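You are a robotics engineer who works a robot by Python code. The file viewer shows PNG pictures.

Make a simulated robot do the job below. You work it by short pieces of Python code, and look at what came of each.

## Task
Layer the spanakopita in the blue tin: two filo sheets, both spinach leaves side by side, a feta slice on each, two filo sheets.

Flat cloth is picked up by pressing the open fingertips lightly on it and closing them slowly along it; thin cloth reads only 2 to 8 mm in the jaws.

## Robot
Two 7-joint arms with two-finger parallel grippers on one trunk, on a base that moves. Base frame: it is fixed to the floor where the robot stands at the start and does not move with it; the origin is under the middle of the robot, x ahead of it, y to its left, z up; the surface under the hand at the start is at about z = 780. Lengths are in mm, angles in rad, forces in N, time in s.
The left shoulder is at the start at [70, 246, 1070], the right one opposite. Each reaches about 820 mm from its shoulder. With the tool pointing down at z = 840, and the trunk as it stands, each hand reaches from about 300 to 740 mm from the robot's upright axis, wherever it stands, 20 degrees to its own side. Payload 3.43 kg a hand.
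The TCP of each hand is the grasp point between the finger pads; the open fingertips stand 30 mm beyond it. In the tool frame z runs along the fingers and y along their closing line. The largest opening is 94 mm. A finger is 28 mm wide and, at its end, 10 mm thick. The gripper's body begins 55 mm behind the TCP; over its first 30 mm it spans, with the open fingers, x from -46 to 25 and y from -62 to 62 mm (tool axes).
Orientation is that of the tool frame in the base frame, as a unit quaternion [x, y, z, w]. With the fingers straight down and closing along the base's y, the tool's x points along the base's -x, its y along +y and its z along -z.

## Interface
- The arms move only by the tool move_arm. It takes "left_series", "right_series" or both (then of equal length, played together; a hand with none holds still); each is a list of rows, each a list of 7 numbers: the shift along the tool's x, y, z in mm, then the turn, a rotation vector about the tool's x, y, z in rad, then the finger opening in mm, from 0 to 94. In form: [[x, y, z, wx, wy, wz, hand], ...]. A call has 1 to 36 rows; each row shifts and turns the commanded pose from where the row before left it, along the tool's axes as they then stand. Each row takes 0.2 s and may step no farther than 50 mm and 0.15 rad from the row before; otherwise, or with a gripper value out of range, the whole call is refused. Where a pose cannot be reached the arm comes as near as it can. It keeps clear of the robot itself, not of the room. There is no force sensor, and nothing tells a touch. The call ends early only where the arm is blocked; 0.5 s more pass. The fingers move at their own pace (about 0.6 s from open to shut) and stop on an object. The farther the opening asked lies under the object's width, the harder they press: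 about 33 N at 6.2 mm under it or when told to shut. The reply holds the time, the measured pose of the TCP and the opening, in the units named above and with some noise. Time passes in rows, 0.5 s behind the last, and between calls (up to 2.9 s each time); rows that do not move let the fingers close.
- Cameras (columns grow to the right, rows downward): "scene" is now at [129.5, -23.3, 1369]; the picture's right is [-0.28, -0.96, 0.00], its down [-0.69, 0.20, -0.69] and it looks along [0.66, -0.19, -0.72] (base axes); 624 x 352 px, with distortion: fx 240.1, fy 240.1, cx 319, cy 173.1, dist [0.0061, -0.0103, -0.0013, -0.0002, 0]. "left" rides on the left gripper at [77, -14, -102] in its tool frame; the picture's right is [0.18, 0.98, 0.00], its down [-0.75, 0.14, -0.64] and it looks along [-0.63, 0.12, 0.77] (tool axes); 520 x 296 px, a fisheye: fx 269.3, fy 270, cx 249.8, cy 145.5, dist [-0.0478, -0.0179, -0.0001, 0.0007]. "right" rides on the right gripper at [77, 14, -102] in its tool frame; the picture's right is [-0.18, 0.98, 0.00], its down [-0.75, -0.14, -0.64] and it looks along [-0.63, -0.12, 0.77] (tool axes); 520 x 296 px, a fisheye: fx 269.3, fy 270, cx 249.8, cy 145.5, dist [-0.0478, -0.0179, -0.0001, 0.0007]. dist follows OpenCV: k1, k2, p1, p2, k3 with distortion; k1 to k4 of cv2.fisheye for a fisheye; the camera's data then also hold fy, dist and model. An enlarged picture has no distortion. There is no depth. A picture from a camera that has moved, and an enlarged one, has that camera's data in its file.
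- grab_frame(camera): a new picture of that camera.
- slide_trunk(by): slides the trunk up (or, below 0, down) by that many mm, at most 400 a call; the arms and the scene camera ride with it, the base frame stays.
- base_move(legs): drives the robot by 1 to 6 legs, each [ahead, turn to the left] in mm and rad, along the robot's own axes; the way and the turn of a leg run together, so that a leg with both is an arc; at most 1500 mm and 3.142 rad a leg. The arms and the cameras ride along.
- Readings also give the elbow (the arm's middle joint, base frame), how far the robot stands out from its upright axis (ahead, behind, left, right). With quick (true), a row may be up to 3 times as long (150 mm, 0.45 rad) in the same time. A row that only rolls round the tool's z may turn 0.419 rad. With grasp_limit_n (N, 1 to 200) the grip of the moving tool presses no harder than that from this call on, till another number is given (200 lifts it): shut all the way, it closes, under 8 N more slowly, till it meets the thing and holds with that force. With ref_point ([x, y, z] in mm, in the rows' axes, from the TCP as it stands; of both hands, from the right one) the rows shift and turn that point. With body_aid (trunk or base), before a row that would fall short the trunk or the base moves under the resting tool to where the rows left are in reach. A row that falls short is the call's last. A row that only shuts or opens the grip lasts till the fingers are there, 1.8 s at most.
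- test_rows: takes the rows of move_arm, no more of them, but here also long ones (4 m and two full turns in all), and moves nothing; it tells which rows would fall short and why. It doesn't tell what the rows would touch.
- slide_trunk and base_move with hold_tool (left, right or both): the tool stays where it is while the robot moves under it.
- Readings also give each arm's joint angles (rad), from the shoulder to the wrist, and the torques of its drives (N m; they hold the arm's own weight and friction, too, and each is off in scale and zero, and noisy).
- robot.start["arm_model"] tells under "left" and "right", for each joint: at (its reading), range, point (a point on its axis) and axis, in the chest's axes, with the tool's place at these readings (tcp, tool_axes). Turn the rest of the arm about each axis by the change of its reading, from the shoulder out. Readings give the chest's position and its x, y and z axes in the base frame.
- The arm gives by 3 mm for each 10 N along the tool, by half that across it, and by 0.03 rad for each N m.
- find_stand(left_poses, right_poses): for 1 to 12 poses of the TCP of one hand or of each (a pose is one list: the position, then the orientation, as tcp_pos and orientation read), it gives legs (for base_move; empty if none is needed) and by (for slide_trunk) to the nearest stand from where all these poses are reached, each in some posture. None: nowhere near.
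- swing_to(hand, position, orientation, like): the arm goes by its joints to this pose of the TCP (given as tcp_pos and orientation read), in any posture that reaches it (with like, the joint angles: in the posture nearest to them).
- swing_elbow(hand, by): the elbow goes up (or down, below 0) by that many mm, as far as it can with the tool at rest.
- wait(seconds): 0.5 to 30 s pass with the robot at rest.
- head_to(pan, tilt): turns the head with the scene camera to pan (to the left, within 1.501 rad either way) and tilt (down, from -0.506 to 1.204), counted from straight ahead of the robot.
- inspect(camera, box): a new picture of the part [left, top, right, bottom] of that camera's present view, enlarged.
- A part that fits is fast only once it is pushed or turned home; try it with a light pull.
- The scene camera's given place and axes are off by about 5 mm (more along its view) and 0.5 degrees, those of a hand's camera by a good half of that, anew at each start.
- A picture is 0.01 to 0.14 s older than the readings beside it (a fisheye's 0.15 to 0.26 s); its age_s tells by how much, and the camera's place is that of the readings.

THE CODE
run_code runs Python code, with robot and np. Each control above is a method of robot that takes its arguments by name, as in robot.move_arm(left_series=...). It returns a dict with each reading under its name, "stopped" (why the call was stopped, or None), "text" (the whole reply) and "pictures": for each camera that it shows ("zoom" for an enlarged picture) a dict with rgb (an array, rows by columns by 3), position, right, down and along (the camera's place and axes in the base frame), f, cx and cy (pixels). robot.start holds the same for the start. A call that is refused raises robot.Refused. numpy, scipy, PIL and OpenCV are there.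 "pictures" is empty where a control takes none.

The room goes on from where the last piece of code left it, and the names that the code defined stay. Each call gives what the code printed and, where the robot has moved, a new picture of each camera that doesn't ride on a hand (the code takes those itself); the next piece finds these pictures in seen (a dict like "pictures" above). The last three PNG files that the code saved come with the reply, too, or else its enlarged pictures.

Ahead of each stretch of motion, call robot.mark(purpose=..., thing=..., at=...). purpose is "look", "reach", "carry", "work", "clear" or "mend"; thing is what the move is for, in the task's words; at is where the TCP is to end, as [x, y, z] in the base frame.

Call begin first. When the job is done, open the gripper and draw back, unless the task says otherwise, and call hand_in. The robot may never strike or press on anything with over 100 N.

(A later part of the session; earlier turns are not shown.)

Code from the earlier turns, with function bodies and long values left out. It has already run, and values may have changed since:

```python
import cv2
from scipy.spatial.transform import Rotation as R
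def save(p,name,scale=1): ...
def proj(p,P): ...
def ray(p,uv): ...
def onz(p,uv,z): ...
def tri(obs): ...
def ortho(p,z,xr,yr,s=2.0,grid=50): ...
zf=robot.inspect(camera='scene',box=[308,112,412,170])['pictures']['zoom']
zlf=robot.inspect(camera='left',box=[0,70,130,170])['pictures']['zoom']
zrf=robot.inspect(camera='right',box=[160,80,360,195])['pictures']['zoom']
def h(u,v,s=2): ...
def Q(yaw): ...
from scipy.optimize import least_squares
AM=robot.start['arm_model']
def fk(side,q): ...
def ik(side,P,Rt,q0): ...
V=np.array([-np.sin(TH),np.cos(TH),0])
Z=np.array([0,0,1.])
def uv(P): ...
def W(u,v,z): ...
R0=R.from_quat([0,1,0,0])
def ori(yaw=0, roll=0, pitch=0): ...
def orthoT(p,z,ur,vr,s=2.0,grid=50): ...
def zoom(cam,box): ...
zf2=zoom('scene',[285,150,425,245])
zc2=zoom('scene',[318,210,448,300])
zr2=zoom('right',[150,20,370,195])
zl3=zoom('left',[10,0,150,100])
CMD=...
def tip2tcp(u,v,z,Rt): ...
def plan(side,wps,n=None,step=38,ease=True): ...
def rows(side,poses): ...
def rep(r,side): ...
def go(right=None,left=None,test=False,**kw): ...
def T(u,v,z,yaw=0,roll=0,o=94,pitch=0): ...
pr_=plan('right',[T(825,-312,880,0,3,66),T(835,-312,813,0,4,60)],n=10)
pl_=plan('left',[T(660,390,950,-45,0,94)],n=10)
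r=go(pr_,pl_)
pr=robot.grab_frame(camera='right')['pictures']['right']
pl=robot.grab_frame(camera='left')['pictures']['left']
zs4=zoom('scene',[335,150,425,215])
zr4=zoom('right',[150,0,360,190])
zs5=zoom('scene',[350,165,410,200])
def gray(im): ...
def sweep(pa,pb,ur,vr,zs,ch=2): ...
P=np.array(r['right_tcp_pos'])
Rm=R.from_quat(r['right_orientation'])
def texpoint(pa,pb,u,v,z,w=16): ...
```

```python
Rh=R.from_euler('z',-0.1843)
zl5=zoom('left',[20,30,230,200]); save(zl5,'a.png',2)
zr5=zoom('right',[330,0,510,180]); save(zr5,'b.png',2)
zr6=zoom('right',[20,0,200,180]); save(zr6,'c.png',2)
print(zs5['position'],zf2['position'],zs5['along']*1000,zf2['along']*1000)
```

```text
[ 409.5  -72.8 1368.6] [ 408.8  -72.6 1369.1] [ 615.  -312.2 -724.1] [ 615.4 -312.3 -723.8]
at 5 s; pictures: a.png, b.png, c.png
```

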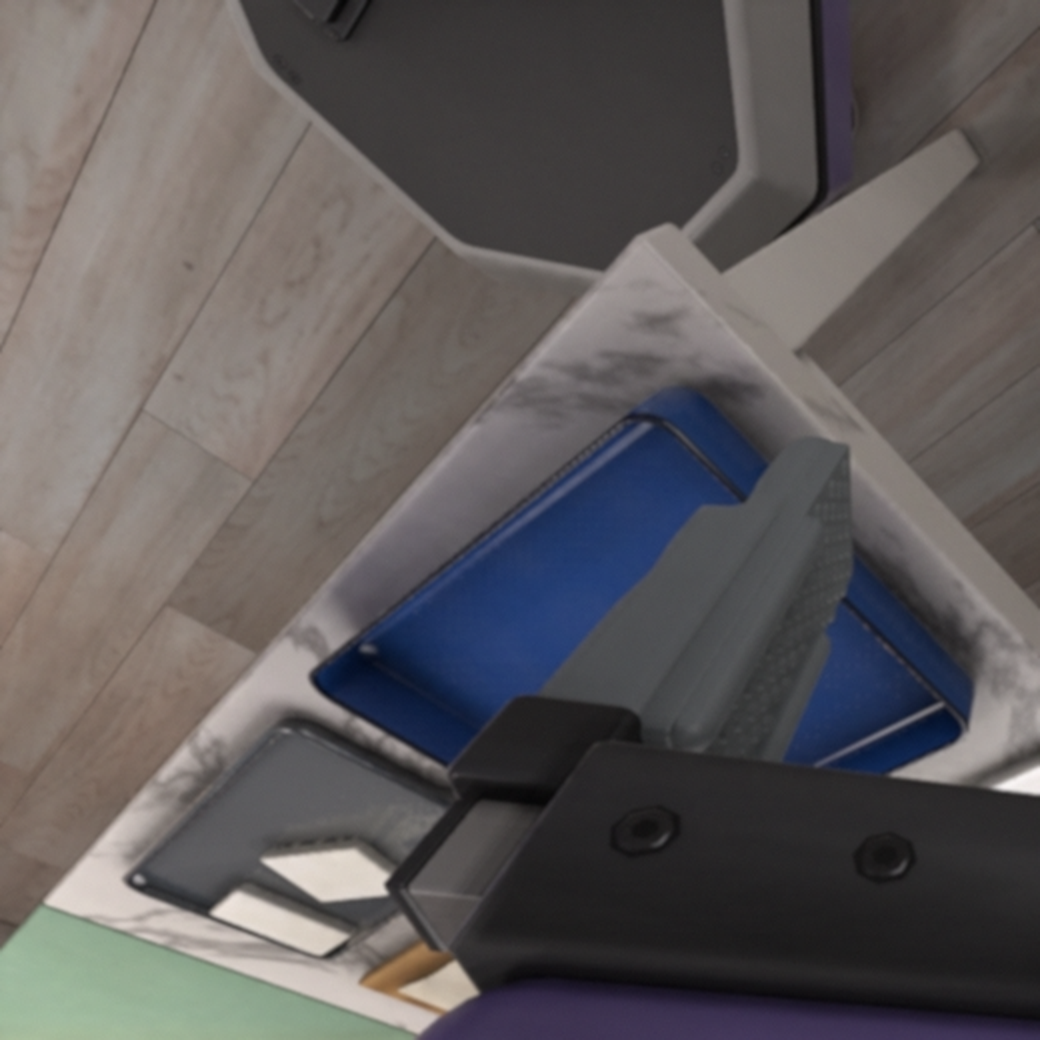

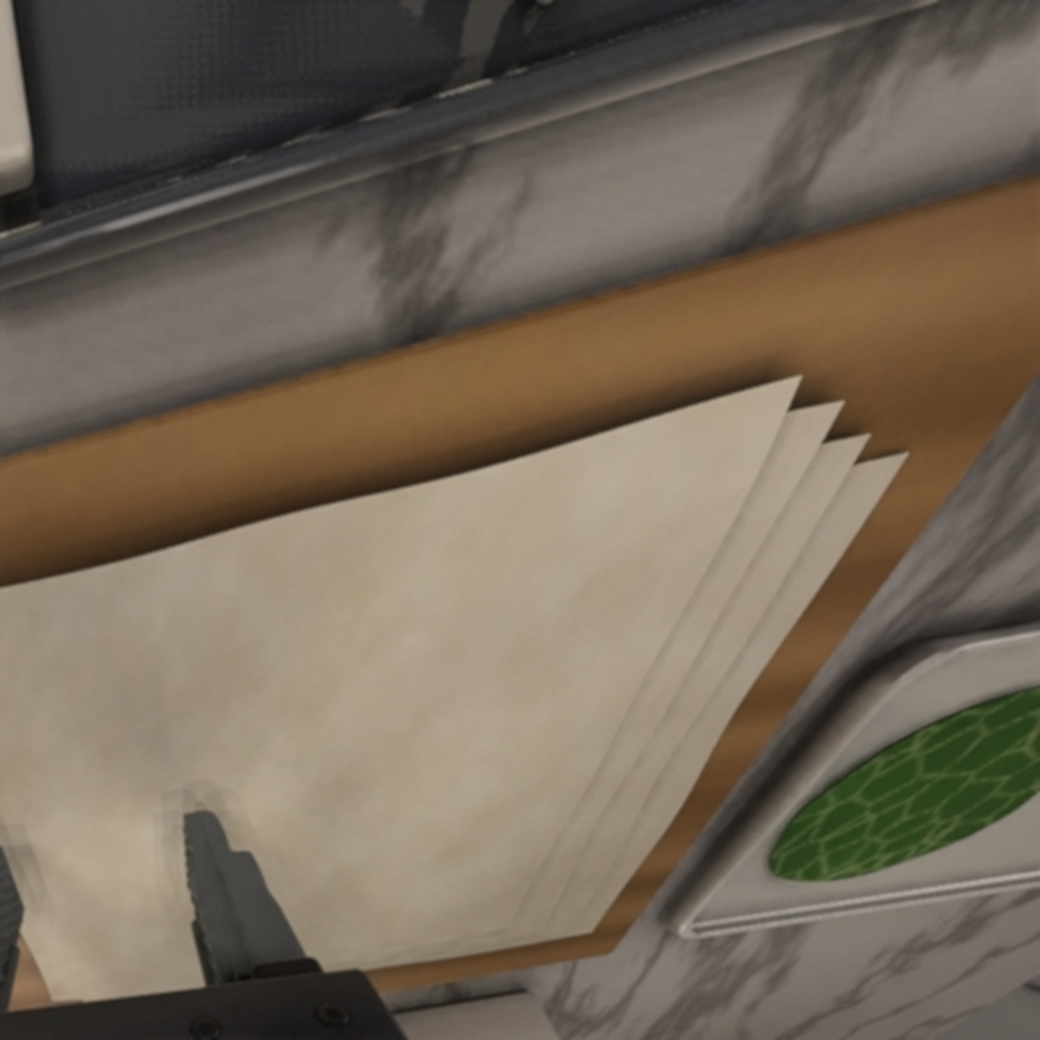

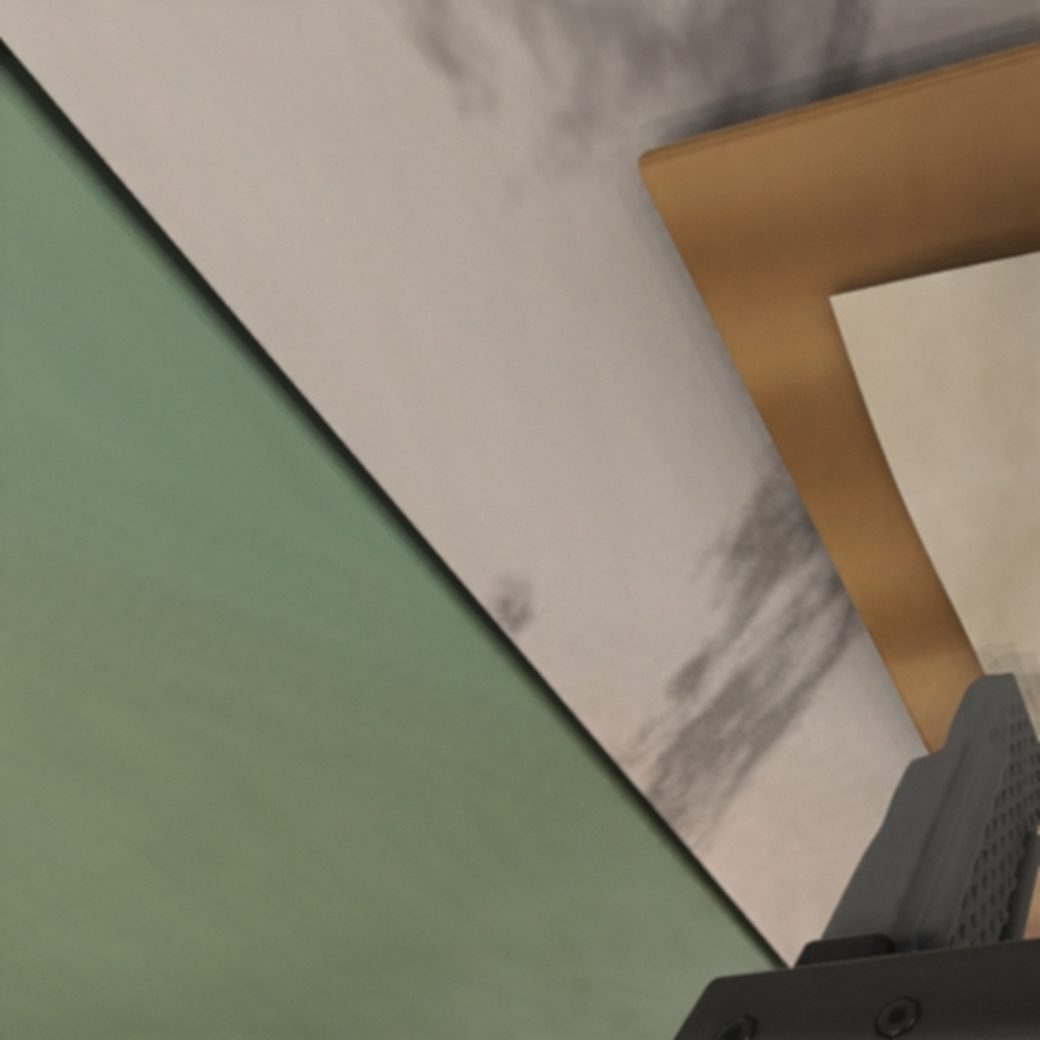

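```python
Rr3=R.from_quat(r['right_orientation']); Rl3=R.from_quat(r['left_orientation']); Pr3=np.array(r['right_tcp_pos'])
poses={'s1':('s',R.identity(),1),'l1':('l',R0,1),'r1':('r',R0,1),'s2':('s',Rh,2),'l2':('l',Rh*R0,2),'r2':('r',Rh*R0,2),'s3':('s',Rh,2),'l3':('l',Rl3,2),'r3':('r',Rr3,2)}
pics=dict(zf=(zf,'s1'),zlf=(zlf,'l1'),zrf=(zrf,'r1'),zf2=(zf2,'s2'),zc2=(zc2,'s2'),zr2=(zr2,'r2'),zl3=(zl3,'l2'),zs4=(zs4,'s3'),zs5=(zs5,'s3'),zr4=(zr4,'r3'),zr5=(zr5,'r3'),zr6=(zr6,'r3'),zl5=(zl5,'l3'))
OBS={
'top NL':dict(zf=(359,522),zlf=(710,499),zrf=(781,630),zf2=(447,530),zl3=(730,698),zr5=(802,375)),
's3 NL':dict(zf=(303,513),zlf=(746,517),zrf=(822,641),zf2=(401,528),zl3=(762,716),zr5=(844,401)),
's2 NL':dict(zf=(252,503),zlf=(779,536),zrf=(857,654),zf2=(360,522),zl3=(790,736),zr5=(870,434)),
's1 NL':dict(zf=(197,497),zlf=(813,552),zrf=(897,663),zf2=(314,522),zl3=(820,753),zr5=(909,452)),
'top NR':dict(zf=(1107,473),zlf=(169,346),zrf=(130,627),zf2=(984,392),zr2=(289,186),zl3=(304,610),zs4=(882,572),zr6=(829,296),zl5=(399,991)),
'top FR':dict(zf=(933,155),zlf=(326,612),zf2=(791,118),zr2=(424,639),zl3=(485,908),zr4=(370,938)),
's3 FR':dict(zf2=(753,115),zr2=(466,645),zl3=(511,919)),
's2 FR':dict(zf=(836,137),zf2=(720,110),zr2=(504,657),zl3=(536,934)),
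's1 FR':dict(zf=(787,131),zlf=(425,653),zf2=(682,108),zr2=(549,662),zl3=(563,945),zs4=(441,158)),
's1 FL':dict(zf=(134,175),zf2=(209,212),zl3=(858,990),zr5=(592,932)),
'top FL':dict(zf=(290,187),zf2=(332,212),zl3=(789,957)),
'board FR':dict(zf=(966,88),zf2=(803,53),zr2=(386,724),zl3=(481,953)),
'board FL':dict(zf=(59,147),zf2=(148,194),zr5=(611,953)),
'board NR':dict(zf=(1201,518),zlf=(93,284),zf2=(1059,423),zr2=(193,120),zl3=(231,546),zr6=(639,162),zl5=(361,980)),
'spot':dict(zf2=(1142,277),zr2=(29,362),zs4=(1110,408),zr6=(514,606)),
'f1 FL':dict(zf=(644,654),zlf=(526,345),zrf=(583,489),zc2=(472,190),zl3=(556,528)),
'f1 FR':dict(zlf=(335,229),zrf=(385,409),zc2=(678,215),zl3=(379,402),zl5=(323,902)),
'f1 NR':dict(zlf=(354,141),zrf=(453,277),zc2=(685,352),zl3=(360,250),zl5=(261,859)),
'f1 NL':dict(zlf=(555,267),zrf=(660,371),zc2=(466,322),zl3=(559,408)),
'f2 FL':dict(zf=(977,624),zlf=(272,269),zrf=(282,493),zc2=(724,116),zl3=(347,483)),
'f2 FR':dict(zf=(1147,613),zlf=(128,228),zrf=(127,492),zc2=(845,81),zl3=(232,455),zl5=(324,954)),
'f2 NR':dict(zlf=(33,47),zrf=(93,300),zc2=(955,249),zl3=(84,190),zl5=(210,912)),
'f2 NL':dict(zlf=(199,101),zrf=(264,302),zc2=(824,287),zl3=(224,232)),
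'tipI':dict(zr4=(697,474),zs5=(472,443)),
'tipO':dict(zr4=(243,553),zs5=(838,371)),
'tipOf':dict(zr4=(300,712),zs5=(752,247)),
}
tipl={'tipI':[13,30,30],'tipO':[13,-30,30],'tipOf':[-13,-30,30]}
pk=list(poses); names=list(OBS)
def adj(p,Rf,m,nz=None):
    dR=Rf*R.from_rotvec(m[3:]/1000)*Rf.inv(); dp=Rf.apply(m[:3])
    if nz is not None: dR=R.from_rotvec(nz[3:]/1000)*dR; dp=dp+nz[:3]
    q=dict(p); q['position']=p['position']+dp; M=dR.as_matrix()
    for k in ('right','down','along'): q[k]=M@p[k]
    return q
def unpack(x):
    M={'s':x[0:6],'l':x[6:12],'r':x[12:18]}; B=x[18:21]; N={k:x[21+6*i:27+6*i] for i,k in enumerate(pk)}; X=x[21+6*len(pk):].reshape(-1,3)
    return M,B,N,X
def resid(x,verb=False):
    M,B,N,X=unpack(x); out=[]
    A={n:adj(p,poses[k][1],M[poses[k][0]],N[k]) for n,(p,k) in pics.items()}
    for i,n in enumerate(names):
        for pn,px in OBS[n].items():
            P=X[i]
            if poses[pics[pn][1]][2]==1: P=P+np.array([B[0]-B[2]/1000*(P[1]+200),B[1]+B[2]/1000*(P[0]-700),0])
            e=proj(A[pn],P)[0]-h(*px); sg=1.5 if (n.startswith('board') or n.startswith('f') or n.startswith('tip') or n=='spot') else 0.6
            out+=list(e/sg)
            if verb and np.abs(e).max()>2: print(n,pn,e)
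        if n in tipl: out+=list((X[i]-(Pr3+N['r3'][:3]+Rr3.apply(tipl[n])))/np.array([1.5,1,1]))
    out+=list(M['s']/np.array([4,4,4,6,6,6]))+list(M['l']/np.array([2,2,2,4,4,4]))+list(M['r']/np.array([2,2,2,4,4,4]))+list(B/np.array([3,3,3]))
    for k in pk: out+=list(N[k]/(np.array([.5,.5,.5,.5,.5,.5]) if k[0]=='s' else np.array([.7,.7,.7,1.5,1.5,1.5])))
    return np.array(out)
x0=np.r_[np.zeros(21+6*len(pk)),np.concatenate([tri([(pics[pn][0],h(*px)) for pn,px in OBS[n].items()])[0] for n in names])]
sol=least_squares(resid,x0,loss='soft_l1',max_nfev=25)
M,B,N,X=unpack(sol.x); resid(sol.x,True)
print(M,B); print({k:v for k,v in N.items()})
C=np.sqrt(np.diag(np.linalg.inv(sol.jac.T@sol.jac)))[21+6*len(pk):].reshape(-1,3)
for n,P,c in zip(names,X,C): print(n,uv(P),c)
PT={n:uv(P) for n,P in zip(names,X)}
```

```text
s1 FR zlf [1.7 2.7]
board NR zl5 [-0.8  2.5]
spot zr2 [0.8 2.2]
{'s': array([ 1. ,  2.6, -4.2,  2.2, -4.9,  0.4]), 'l': array([-5.2,  1. ,  0.5, -4.8, -4.4,  1.9]), 'r': array([ 1.4,  1.6, -1.7,  0.9, -4.5, -2.3])} [ 2.4 -0.5 -1.1]
{'s1': array([ 0.1,  0. , -0.2,  0.1, -0. ,  0.1]), 'l1': array([-0.3,  0.4, -0.2,  0.7,  0.8,  0.4]), 'r1': array([ 0.1, -0.4,  0.3, -0.1, -0.5, -1.1]), 's2': array([-0.1,  0.2,  0. , -0. ,  0.1,  0. ]), 'l2': array([ 0.7, -0.1, -0.2,  0.8, -0.3, -0. ]), 'r2': array([ 0. , -0.3, -0.3, -0.4,  0.4,  0.1]), 's3': array([ 0. , -0.1,  0.1, -0.1, -0.1, -0.1]), 'l3': array([-0.1, -0.1,  0.3, -2.9,  0.2, -0.6]), 'r3': array([-0.2,  0.6,  0.2,  0.5, -0.4,  1.4])}
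top NL [ 754.  -125.3  794.9] [1.2 1.1 1.4]
s3 NL [ 760.4 -109.6  793.8] [1.2 1.1 1.4]
s2 NL [768.1 -95.4 792.4] [1.3 1.1 1.4]
s1 NL [773.9 -79.5 791.1] [1.3 1.1 1.4]
top NR [ 756.8 -353.9  790.6] [1.1 1.2 1.4]
top FR [ 921.2 -348.8  791.3] [1.5 1.4 1.6]
s3 FR [ 926.5 -332.9  792.4] [1.5 1.5 1.8]
s2 FR [ 935.1 -319.4  791.9] [1.6 1.5 1.8]
s1 FR [ 940.  -302.9  792.7] [1.6 1.4 1.7]
s1 FL [938.8 -77.2 792.1] [1.6 1.2 1.6]
top FL [ 919.2 -127.6  796.9] [2.4 1.4 2.2]
board FR [ 960.8 -373.2  791.1] [2.3 2.2 2.5]
board FL [961.1 -53.7 789.2] [2.2 1.4 2. ]
board NR [ 735.6 -375.6  788.2] [1.2 1.4 1.7]
spot [ 797.  -456.1  779.1] [1.5 2.5 3.1]
f1 FL [ 696.2 -198.   789.5] [1.3 1.3 1.7]
f1 FR [ 666.6 -260.9  790. ] [1.2 1.4 1.7]
f1 NR [ 622.2 -239.9  789.9] [1.2 1.4 1.7]
f1 NL [ 652.5 -177.2  788.4] [1.3 1.3 1.7]
f2 FL [ 698.4 -295.7  789. ] [1.3 1.5 1.7]
f2 FR [ 698.6 -345.9  788.6] [1.3 1.5 1.7]
f2 NR [ 628.4 -343.6  790.3] [1.2 1.5 1.7]
f2 NL [ 628.8 -294.1  790.3] [1.2 1.5 1.8]
tipI [ 823.  -279.5  814. ] [1.1 1.1 1.1]
tipO [ 822.7 -340.8  810.7] [1.1 1.2 1.1]
tipOf [ 849.8 -340.7  810.7] [1.2 1.2 1.1]
at 5 s; pictures: none, as the robot has not moved
```

```python
MNT=M
def fix(p,cam):
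    if cam=='scene': return adj(p,Rh,MNT['s'])
    return adj(p,CMD[cam][1],MNT[cam[0]])
def Zm(cam,box): return fix(zoom(cam,box),cam)
r=go(plan('right',[T(836,-311.5,797,0,4,60)],n=3))
a=Zm('right',[160,10,350,170]); b=Zm('scene',[345,165,410,205]); save(a,'a.png',2); save(b,'b.png',2)
```

```text
right tip [ 837.  -311.7  795.8] cmd tip [ 836.  -311.5  797. ] rot err(mrad) [-3.7  2.   0.9] open 60.0
   q [2.302, 0.248, -0.065, 1.513, 0.171, -0.918, 0.063] tau [17.96, -3.45, 1.69, -5.16, 0.1, -0.03, -0.01] chest z 1069.6
t 6.1 stopped None
at 6 s; pictures: scene, a.png, b.png
```

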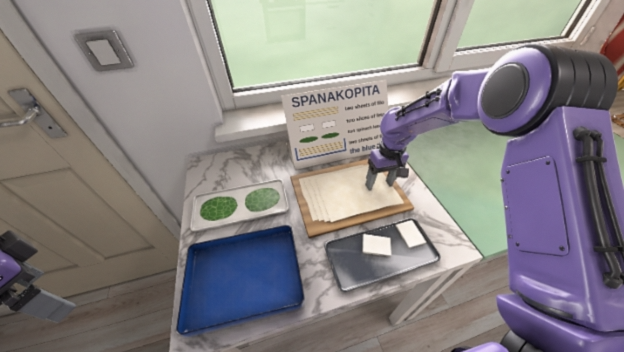

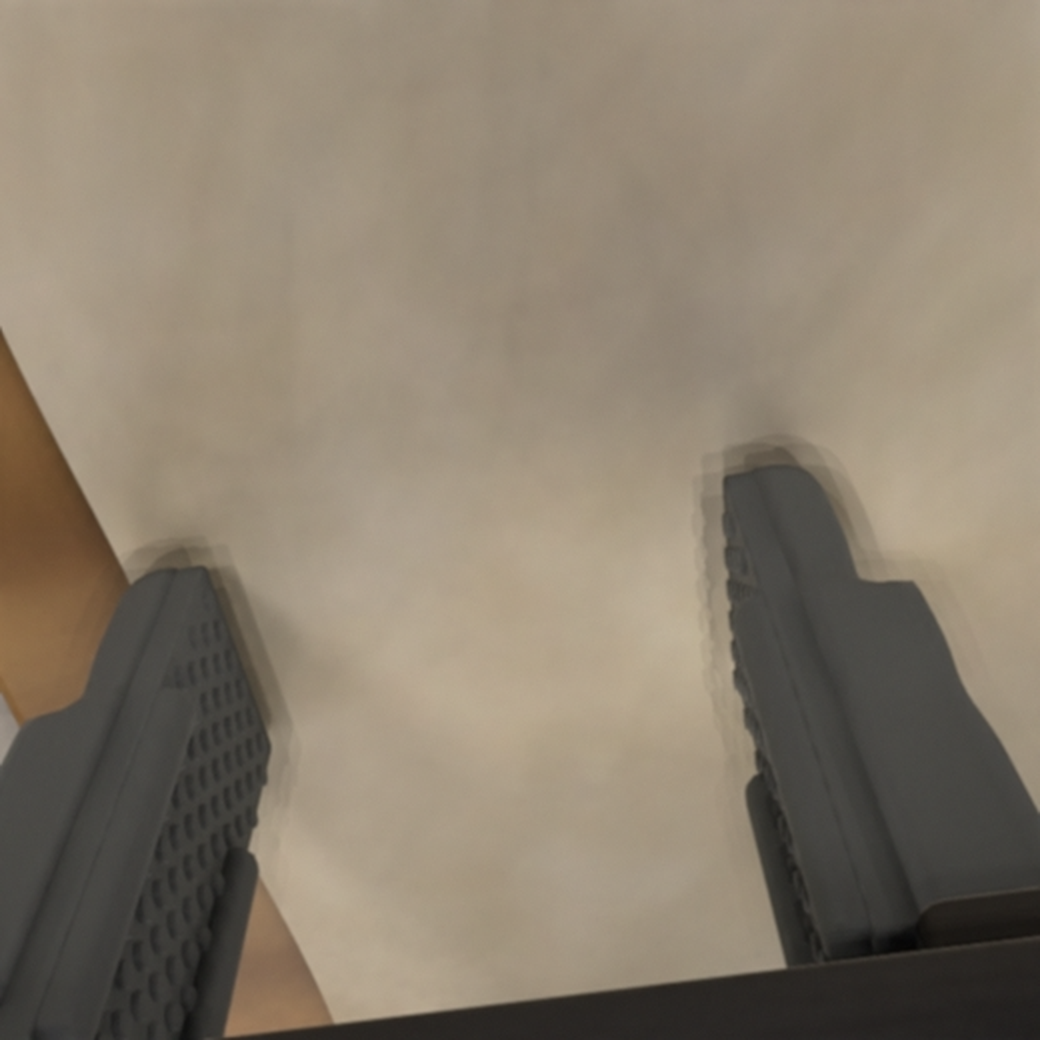

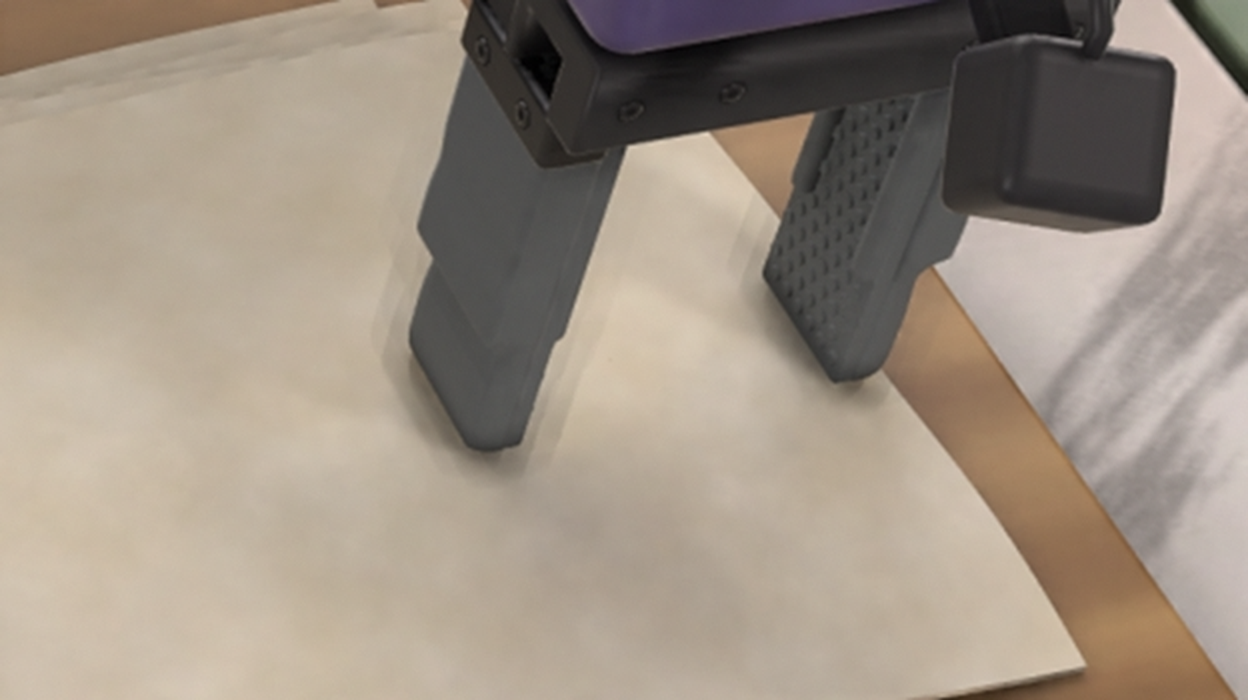

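```python
r=go(plan('right',[T(836,-311.5,793.5,0,4,60)],n=1))
a1=Zm('right',[160,10,350,170]); b1=Zm('scene',[345,165,410,205]); save(a1,'a.png',2); save(b1,'b.png',2)
```

```text
right tip [ 837.2 -311.7  795.4] cmd tip [ 836.  -311.5  793.5] rot err(mrad) [-3.5 -0.   2.8] open 60.0
   q [2.297, 0.248, -0.065, 1.506, 0.173, -0.918, 0.063] tau [14.68, -3.82, 1.68, -4.97, 0.12, 0.2, 0.02] chest z 1069.8
t 6.6 stopped None
at 7 s; pictures: scene, a.png, b.png
```

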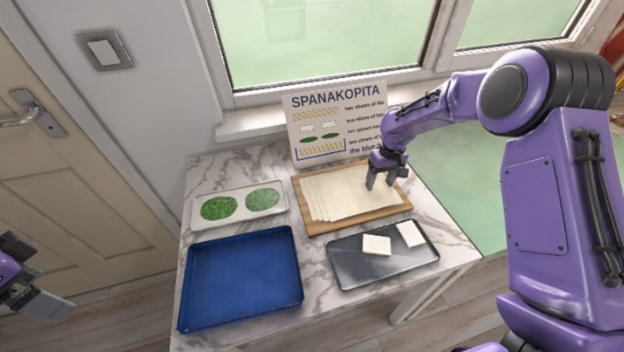

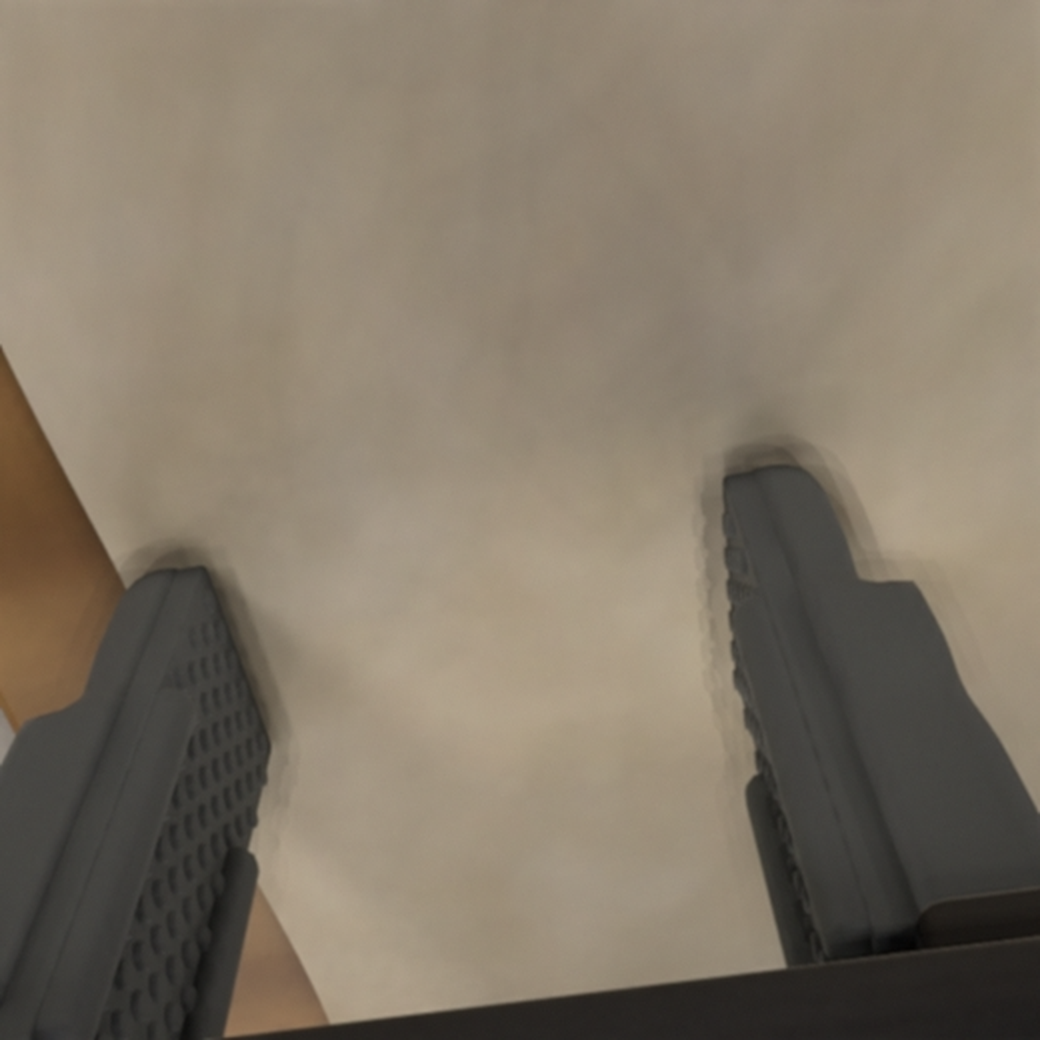

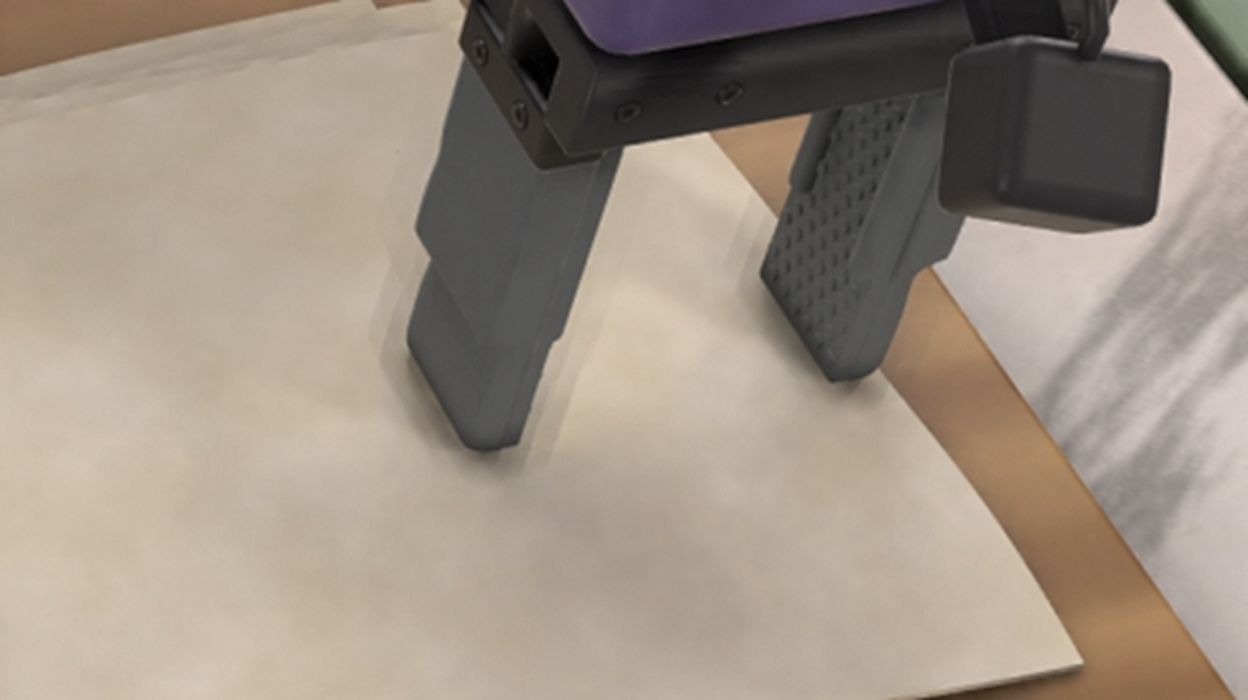

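```python
def jac(side,q):
    m=AM[side]; Rm=np.eye(3); t=np.zeros(3); ax=[]; pts=[]
    for i in range(7):
        a=np.array(m['axis'][i]); p=np.array(m['point'][i]); pts.append(Rm@p+t); ax.append(Rm@a)
        Ri=R.from_rotvec(a/np.linalg.norm(a)*(q[i]-m['at'][i])).as_matrix(); t=Rm@(p-Ri@p)+t; Rm=Rm@Ri
    P,Rt,_=fk(side,q); tip=P+30*Rt[:,2]
    return np.array([np.r_[np.cross(a,tip-p)/1000,a] for a,p in zip(ax,pts)])
J=jac('right',r['right_joint angles']); print(np.array2string(J,precision=2))
before=Zm('scene',[285,150,425,245])
def closing(side,steps,dv=0.5,dz=0):
    p,Rt,o=CMD[side]; y=Rt.apply([0,1,0]); out=[]
    for i,on in enumerate(steps): out.append((p-y*dv*(o-on)+Z*dz*(i+1)/len(steps),Rt,on))
    return out
robot.mark(purpose='reach',thing='first filo sheet',at=(CMD['right'][0]-30*V).round().tolist())
r=go(closing('right',[54,48,42],dz=0.7))
a=Zm('right',[160,10,350,170]); b=Zm('scene',[285,150,425,245]); save(a,'a.png',2); save(b,'b.png',2)
save(np.vstack([orthoT(p,794,(735,965),(-400,-50),2.5) for p in (before,b)]),'c.png')
```

```text
[[ 0.27  0.    0.48  0.   -1.    0.  ]
 [-0.07 -0.18 -0.06  0.66 -0.   -0.75]
 [ 0.13  0.51  0.05  0.72 -0.25  0.64]
 [-0.42  0.13 -0.25  0.23  0.97  0.11]
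 [ 0.03  0.15  0.01  0.7  -0.08 -0.71]
 [ 0.19  0.01  0.    0.05 -0.83 -0.56]
 [-0.    0.    0.   -0.    0.07 -1.  ]]
right tip [ 837.3 -319.3  796.3] cmd tip [ 836.  -320.5  793.6] rot err(mrad) [ 5.  -5.3  2.7] open 40.6
   q [2.299, 0.272, -0.068, 1.501, 0.168, -0.918, 0.04] tau [14.64, -3.76, -0.19, -3.56, -0.59, -0.34, 0.07] chest z 1069.6
t 8.3 stopped None
at 8 s; pictures: scene, a.png, b.png, c.png
```

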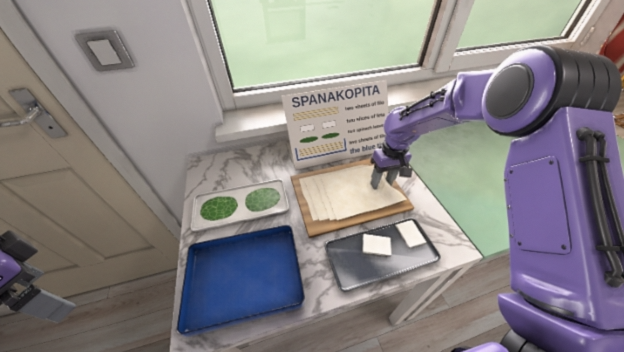

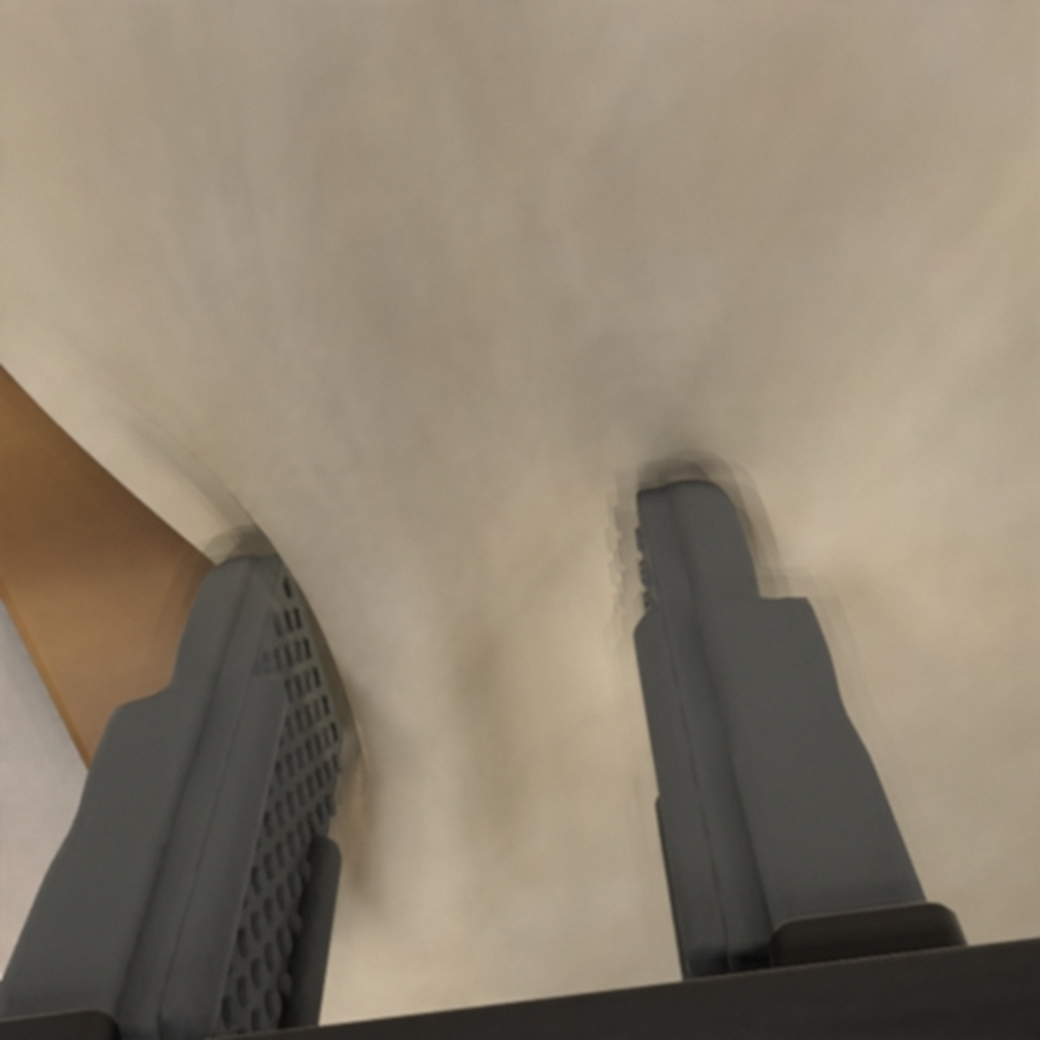

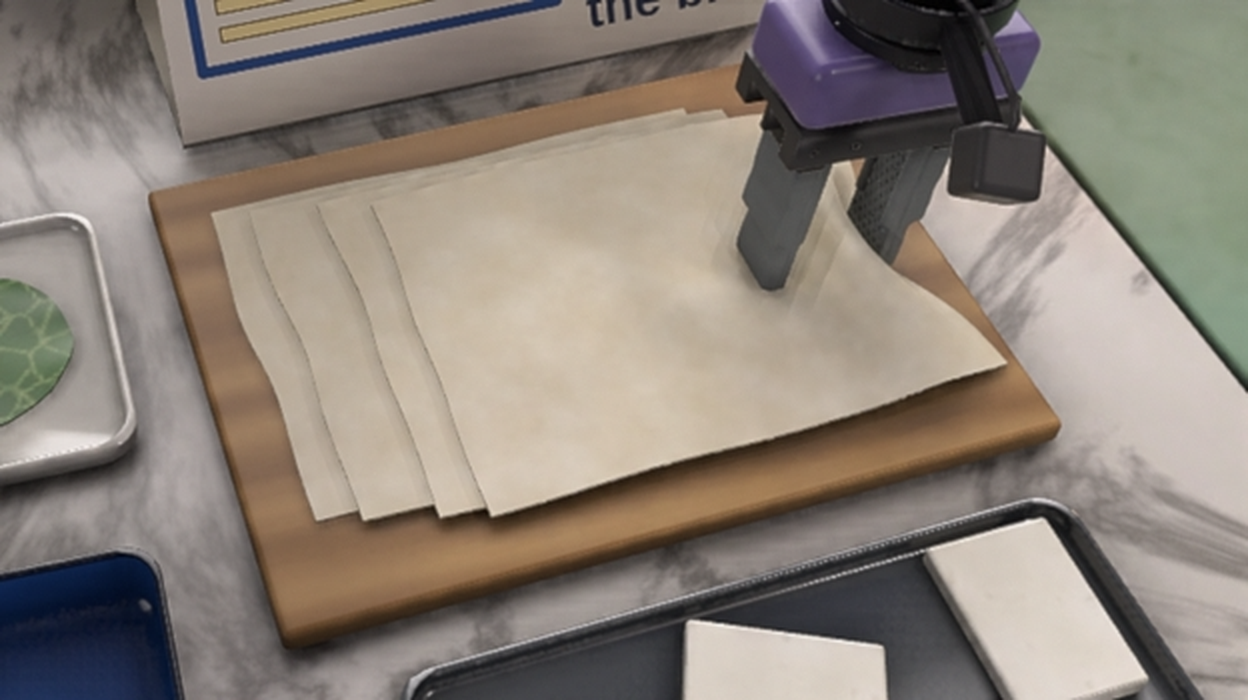

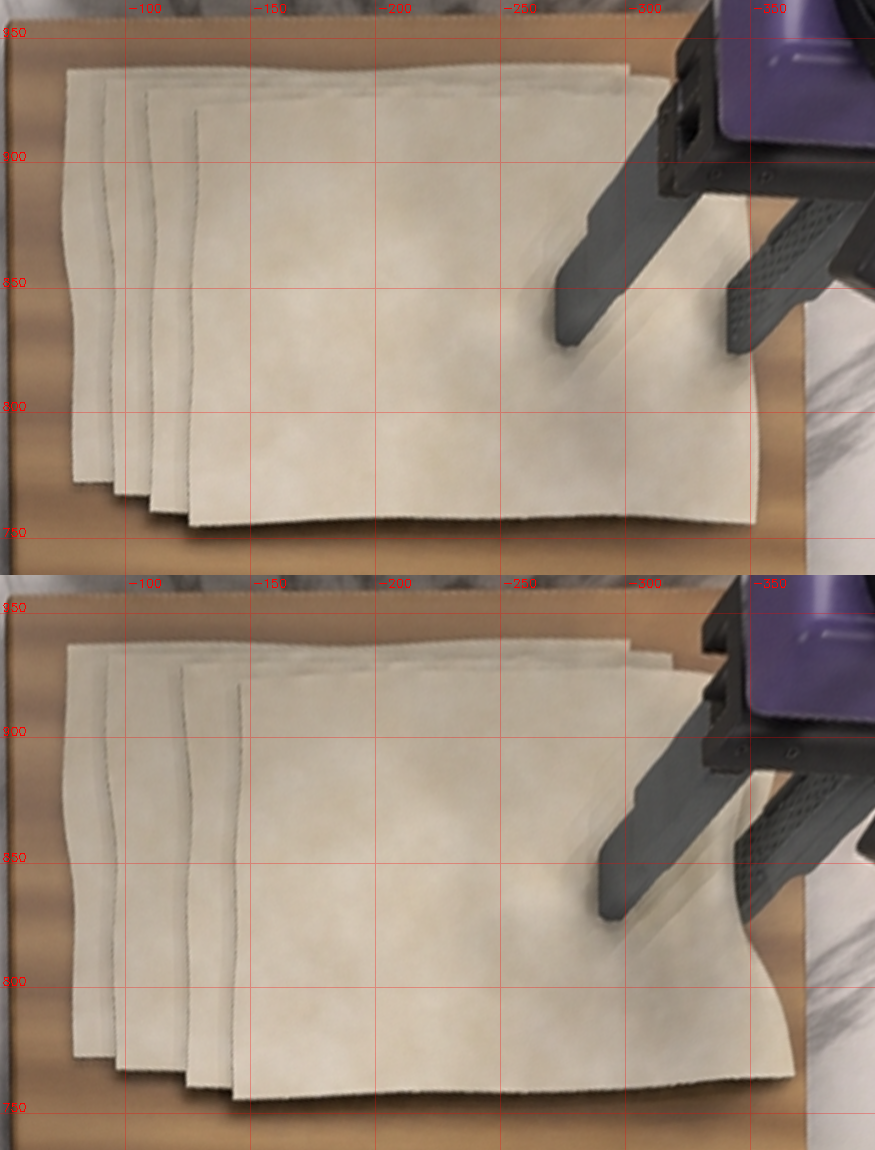

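```python
a=Zm('right',[60,0,260,150]); b=Zm('scene',[365,165,425,215]); c=Zm('right',[160,70,270,190]); save(a,'a.png',2); save(b,'b.png',2); save(c,'c.png',2)
```

```text
at 8 s; pictures: a.png, b.png, c.png
```

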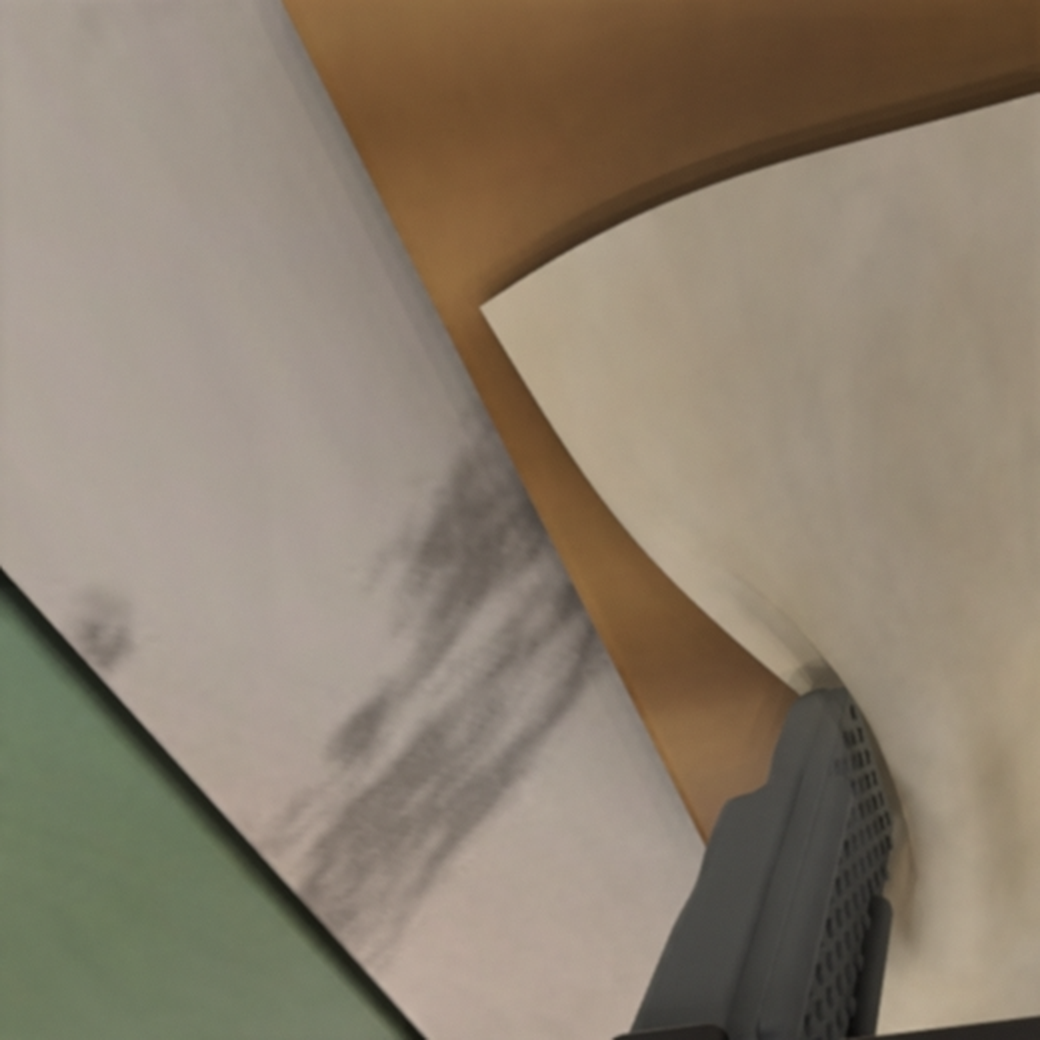

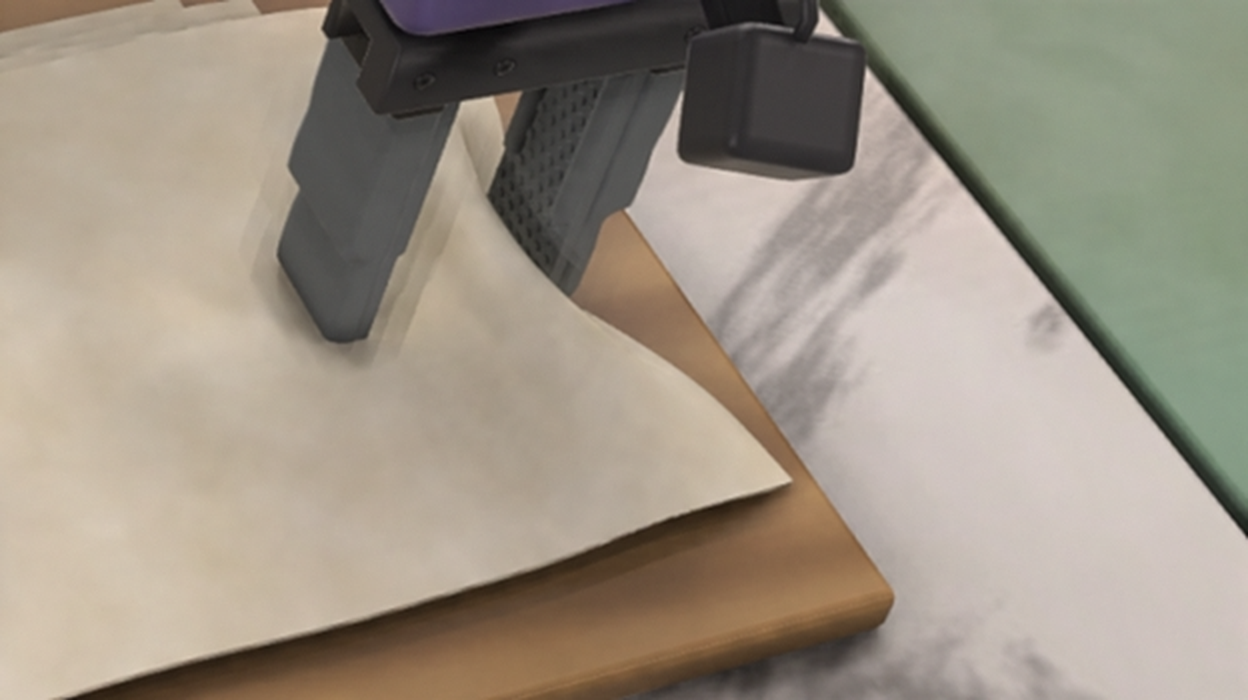

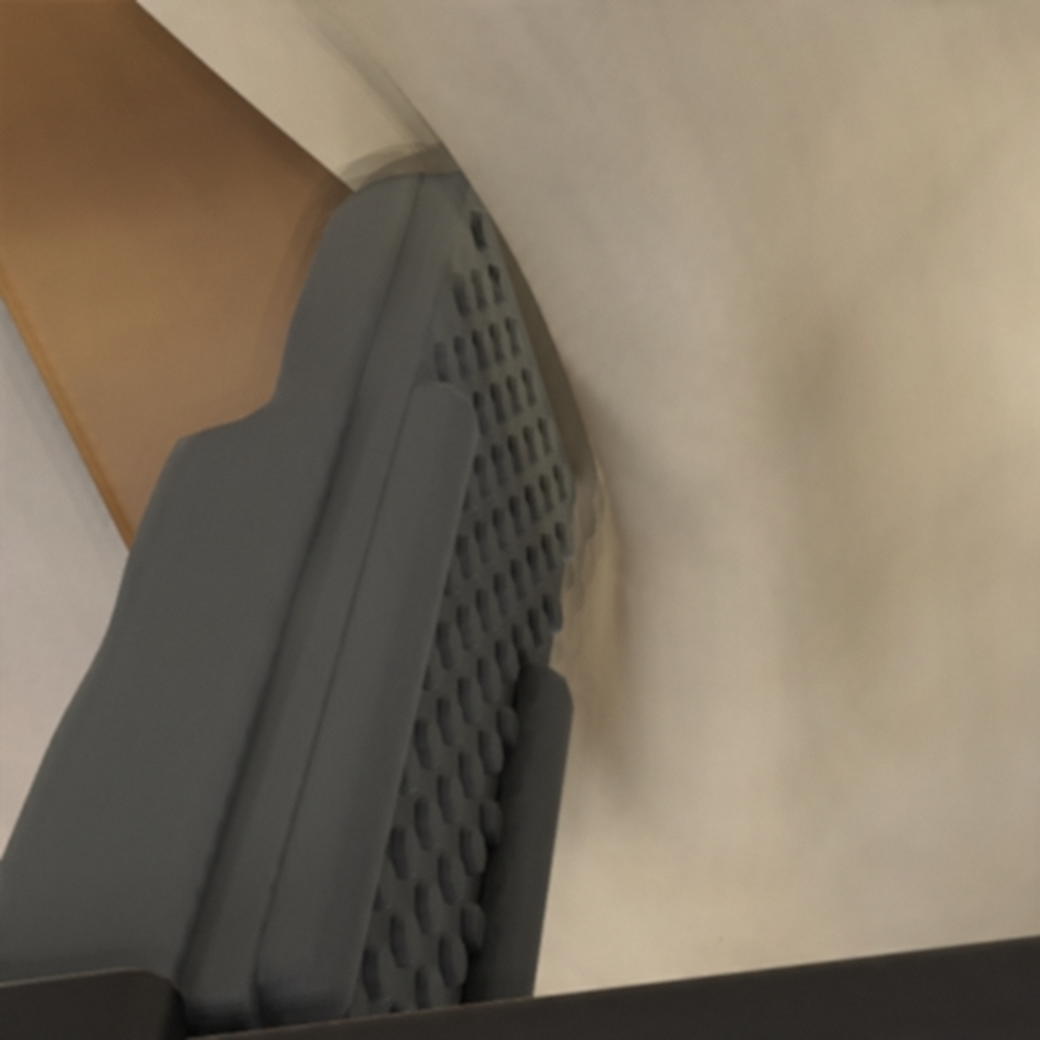

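```python
r=go(closing('right',[36,30,24,18],dz=0.3))
a=Zm('right',[160,10,350,170]); b=Zm('scene',[285,150,425,245]); save(a,'a.png',2); save(b,'b.png',2)
save(np.vstack([orthoT(p,794,(735,965),(-400,-50),2.5) for p in (before,b)]),'c.png')
```

```text
right tip [ 838.4 -330.9  796.7] cmd tip [ 836.  -332.4  793. ] rot err(mrad) [ 3.  -5.2 -3.3] open 16.5
   q [2.293, 0.29, -0.08, 1.487, 0.166, -0.925, 0.031] tau [15.4, -3.19, 1.0, -4.42, -0.21, -0.03, 0.01] chest z 1069.8
t 10.1 stopped None
at 10 s; pictures: scene, a.png, b.png, c.png
```

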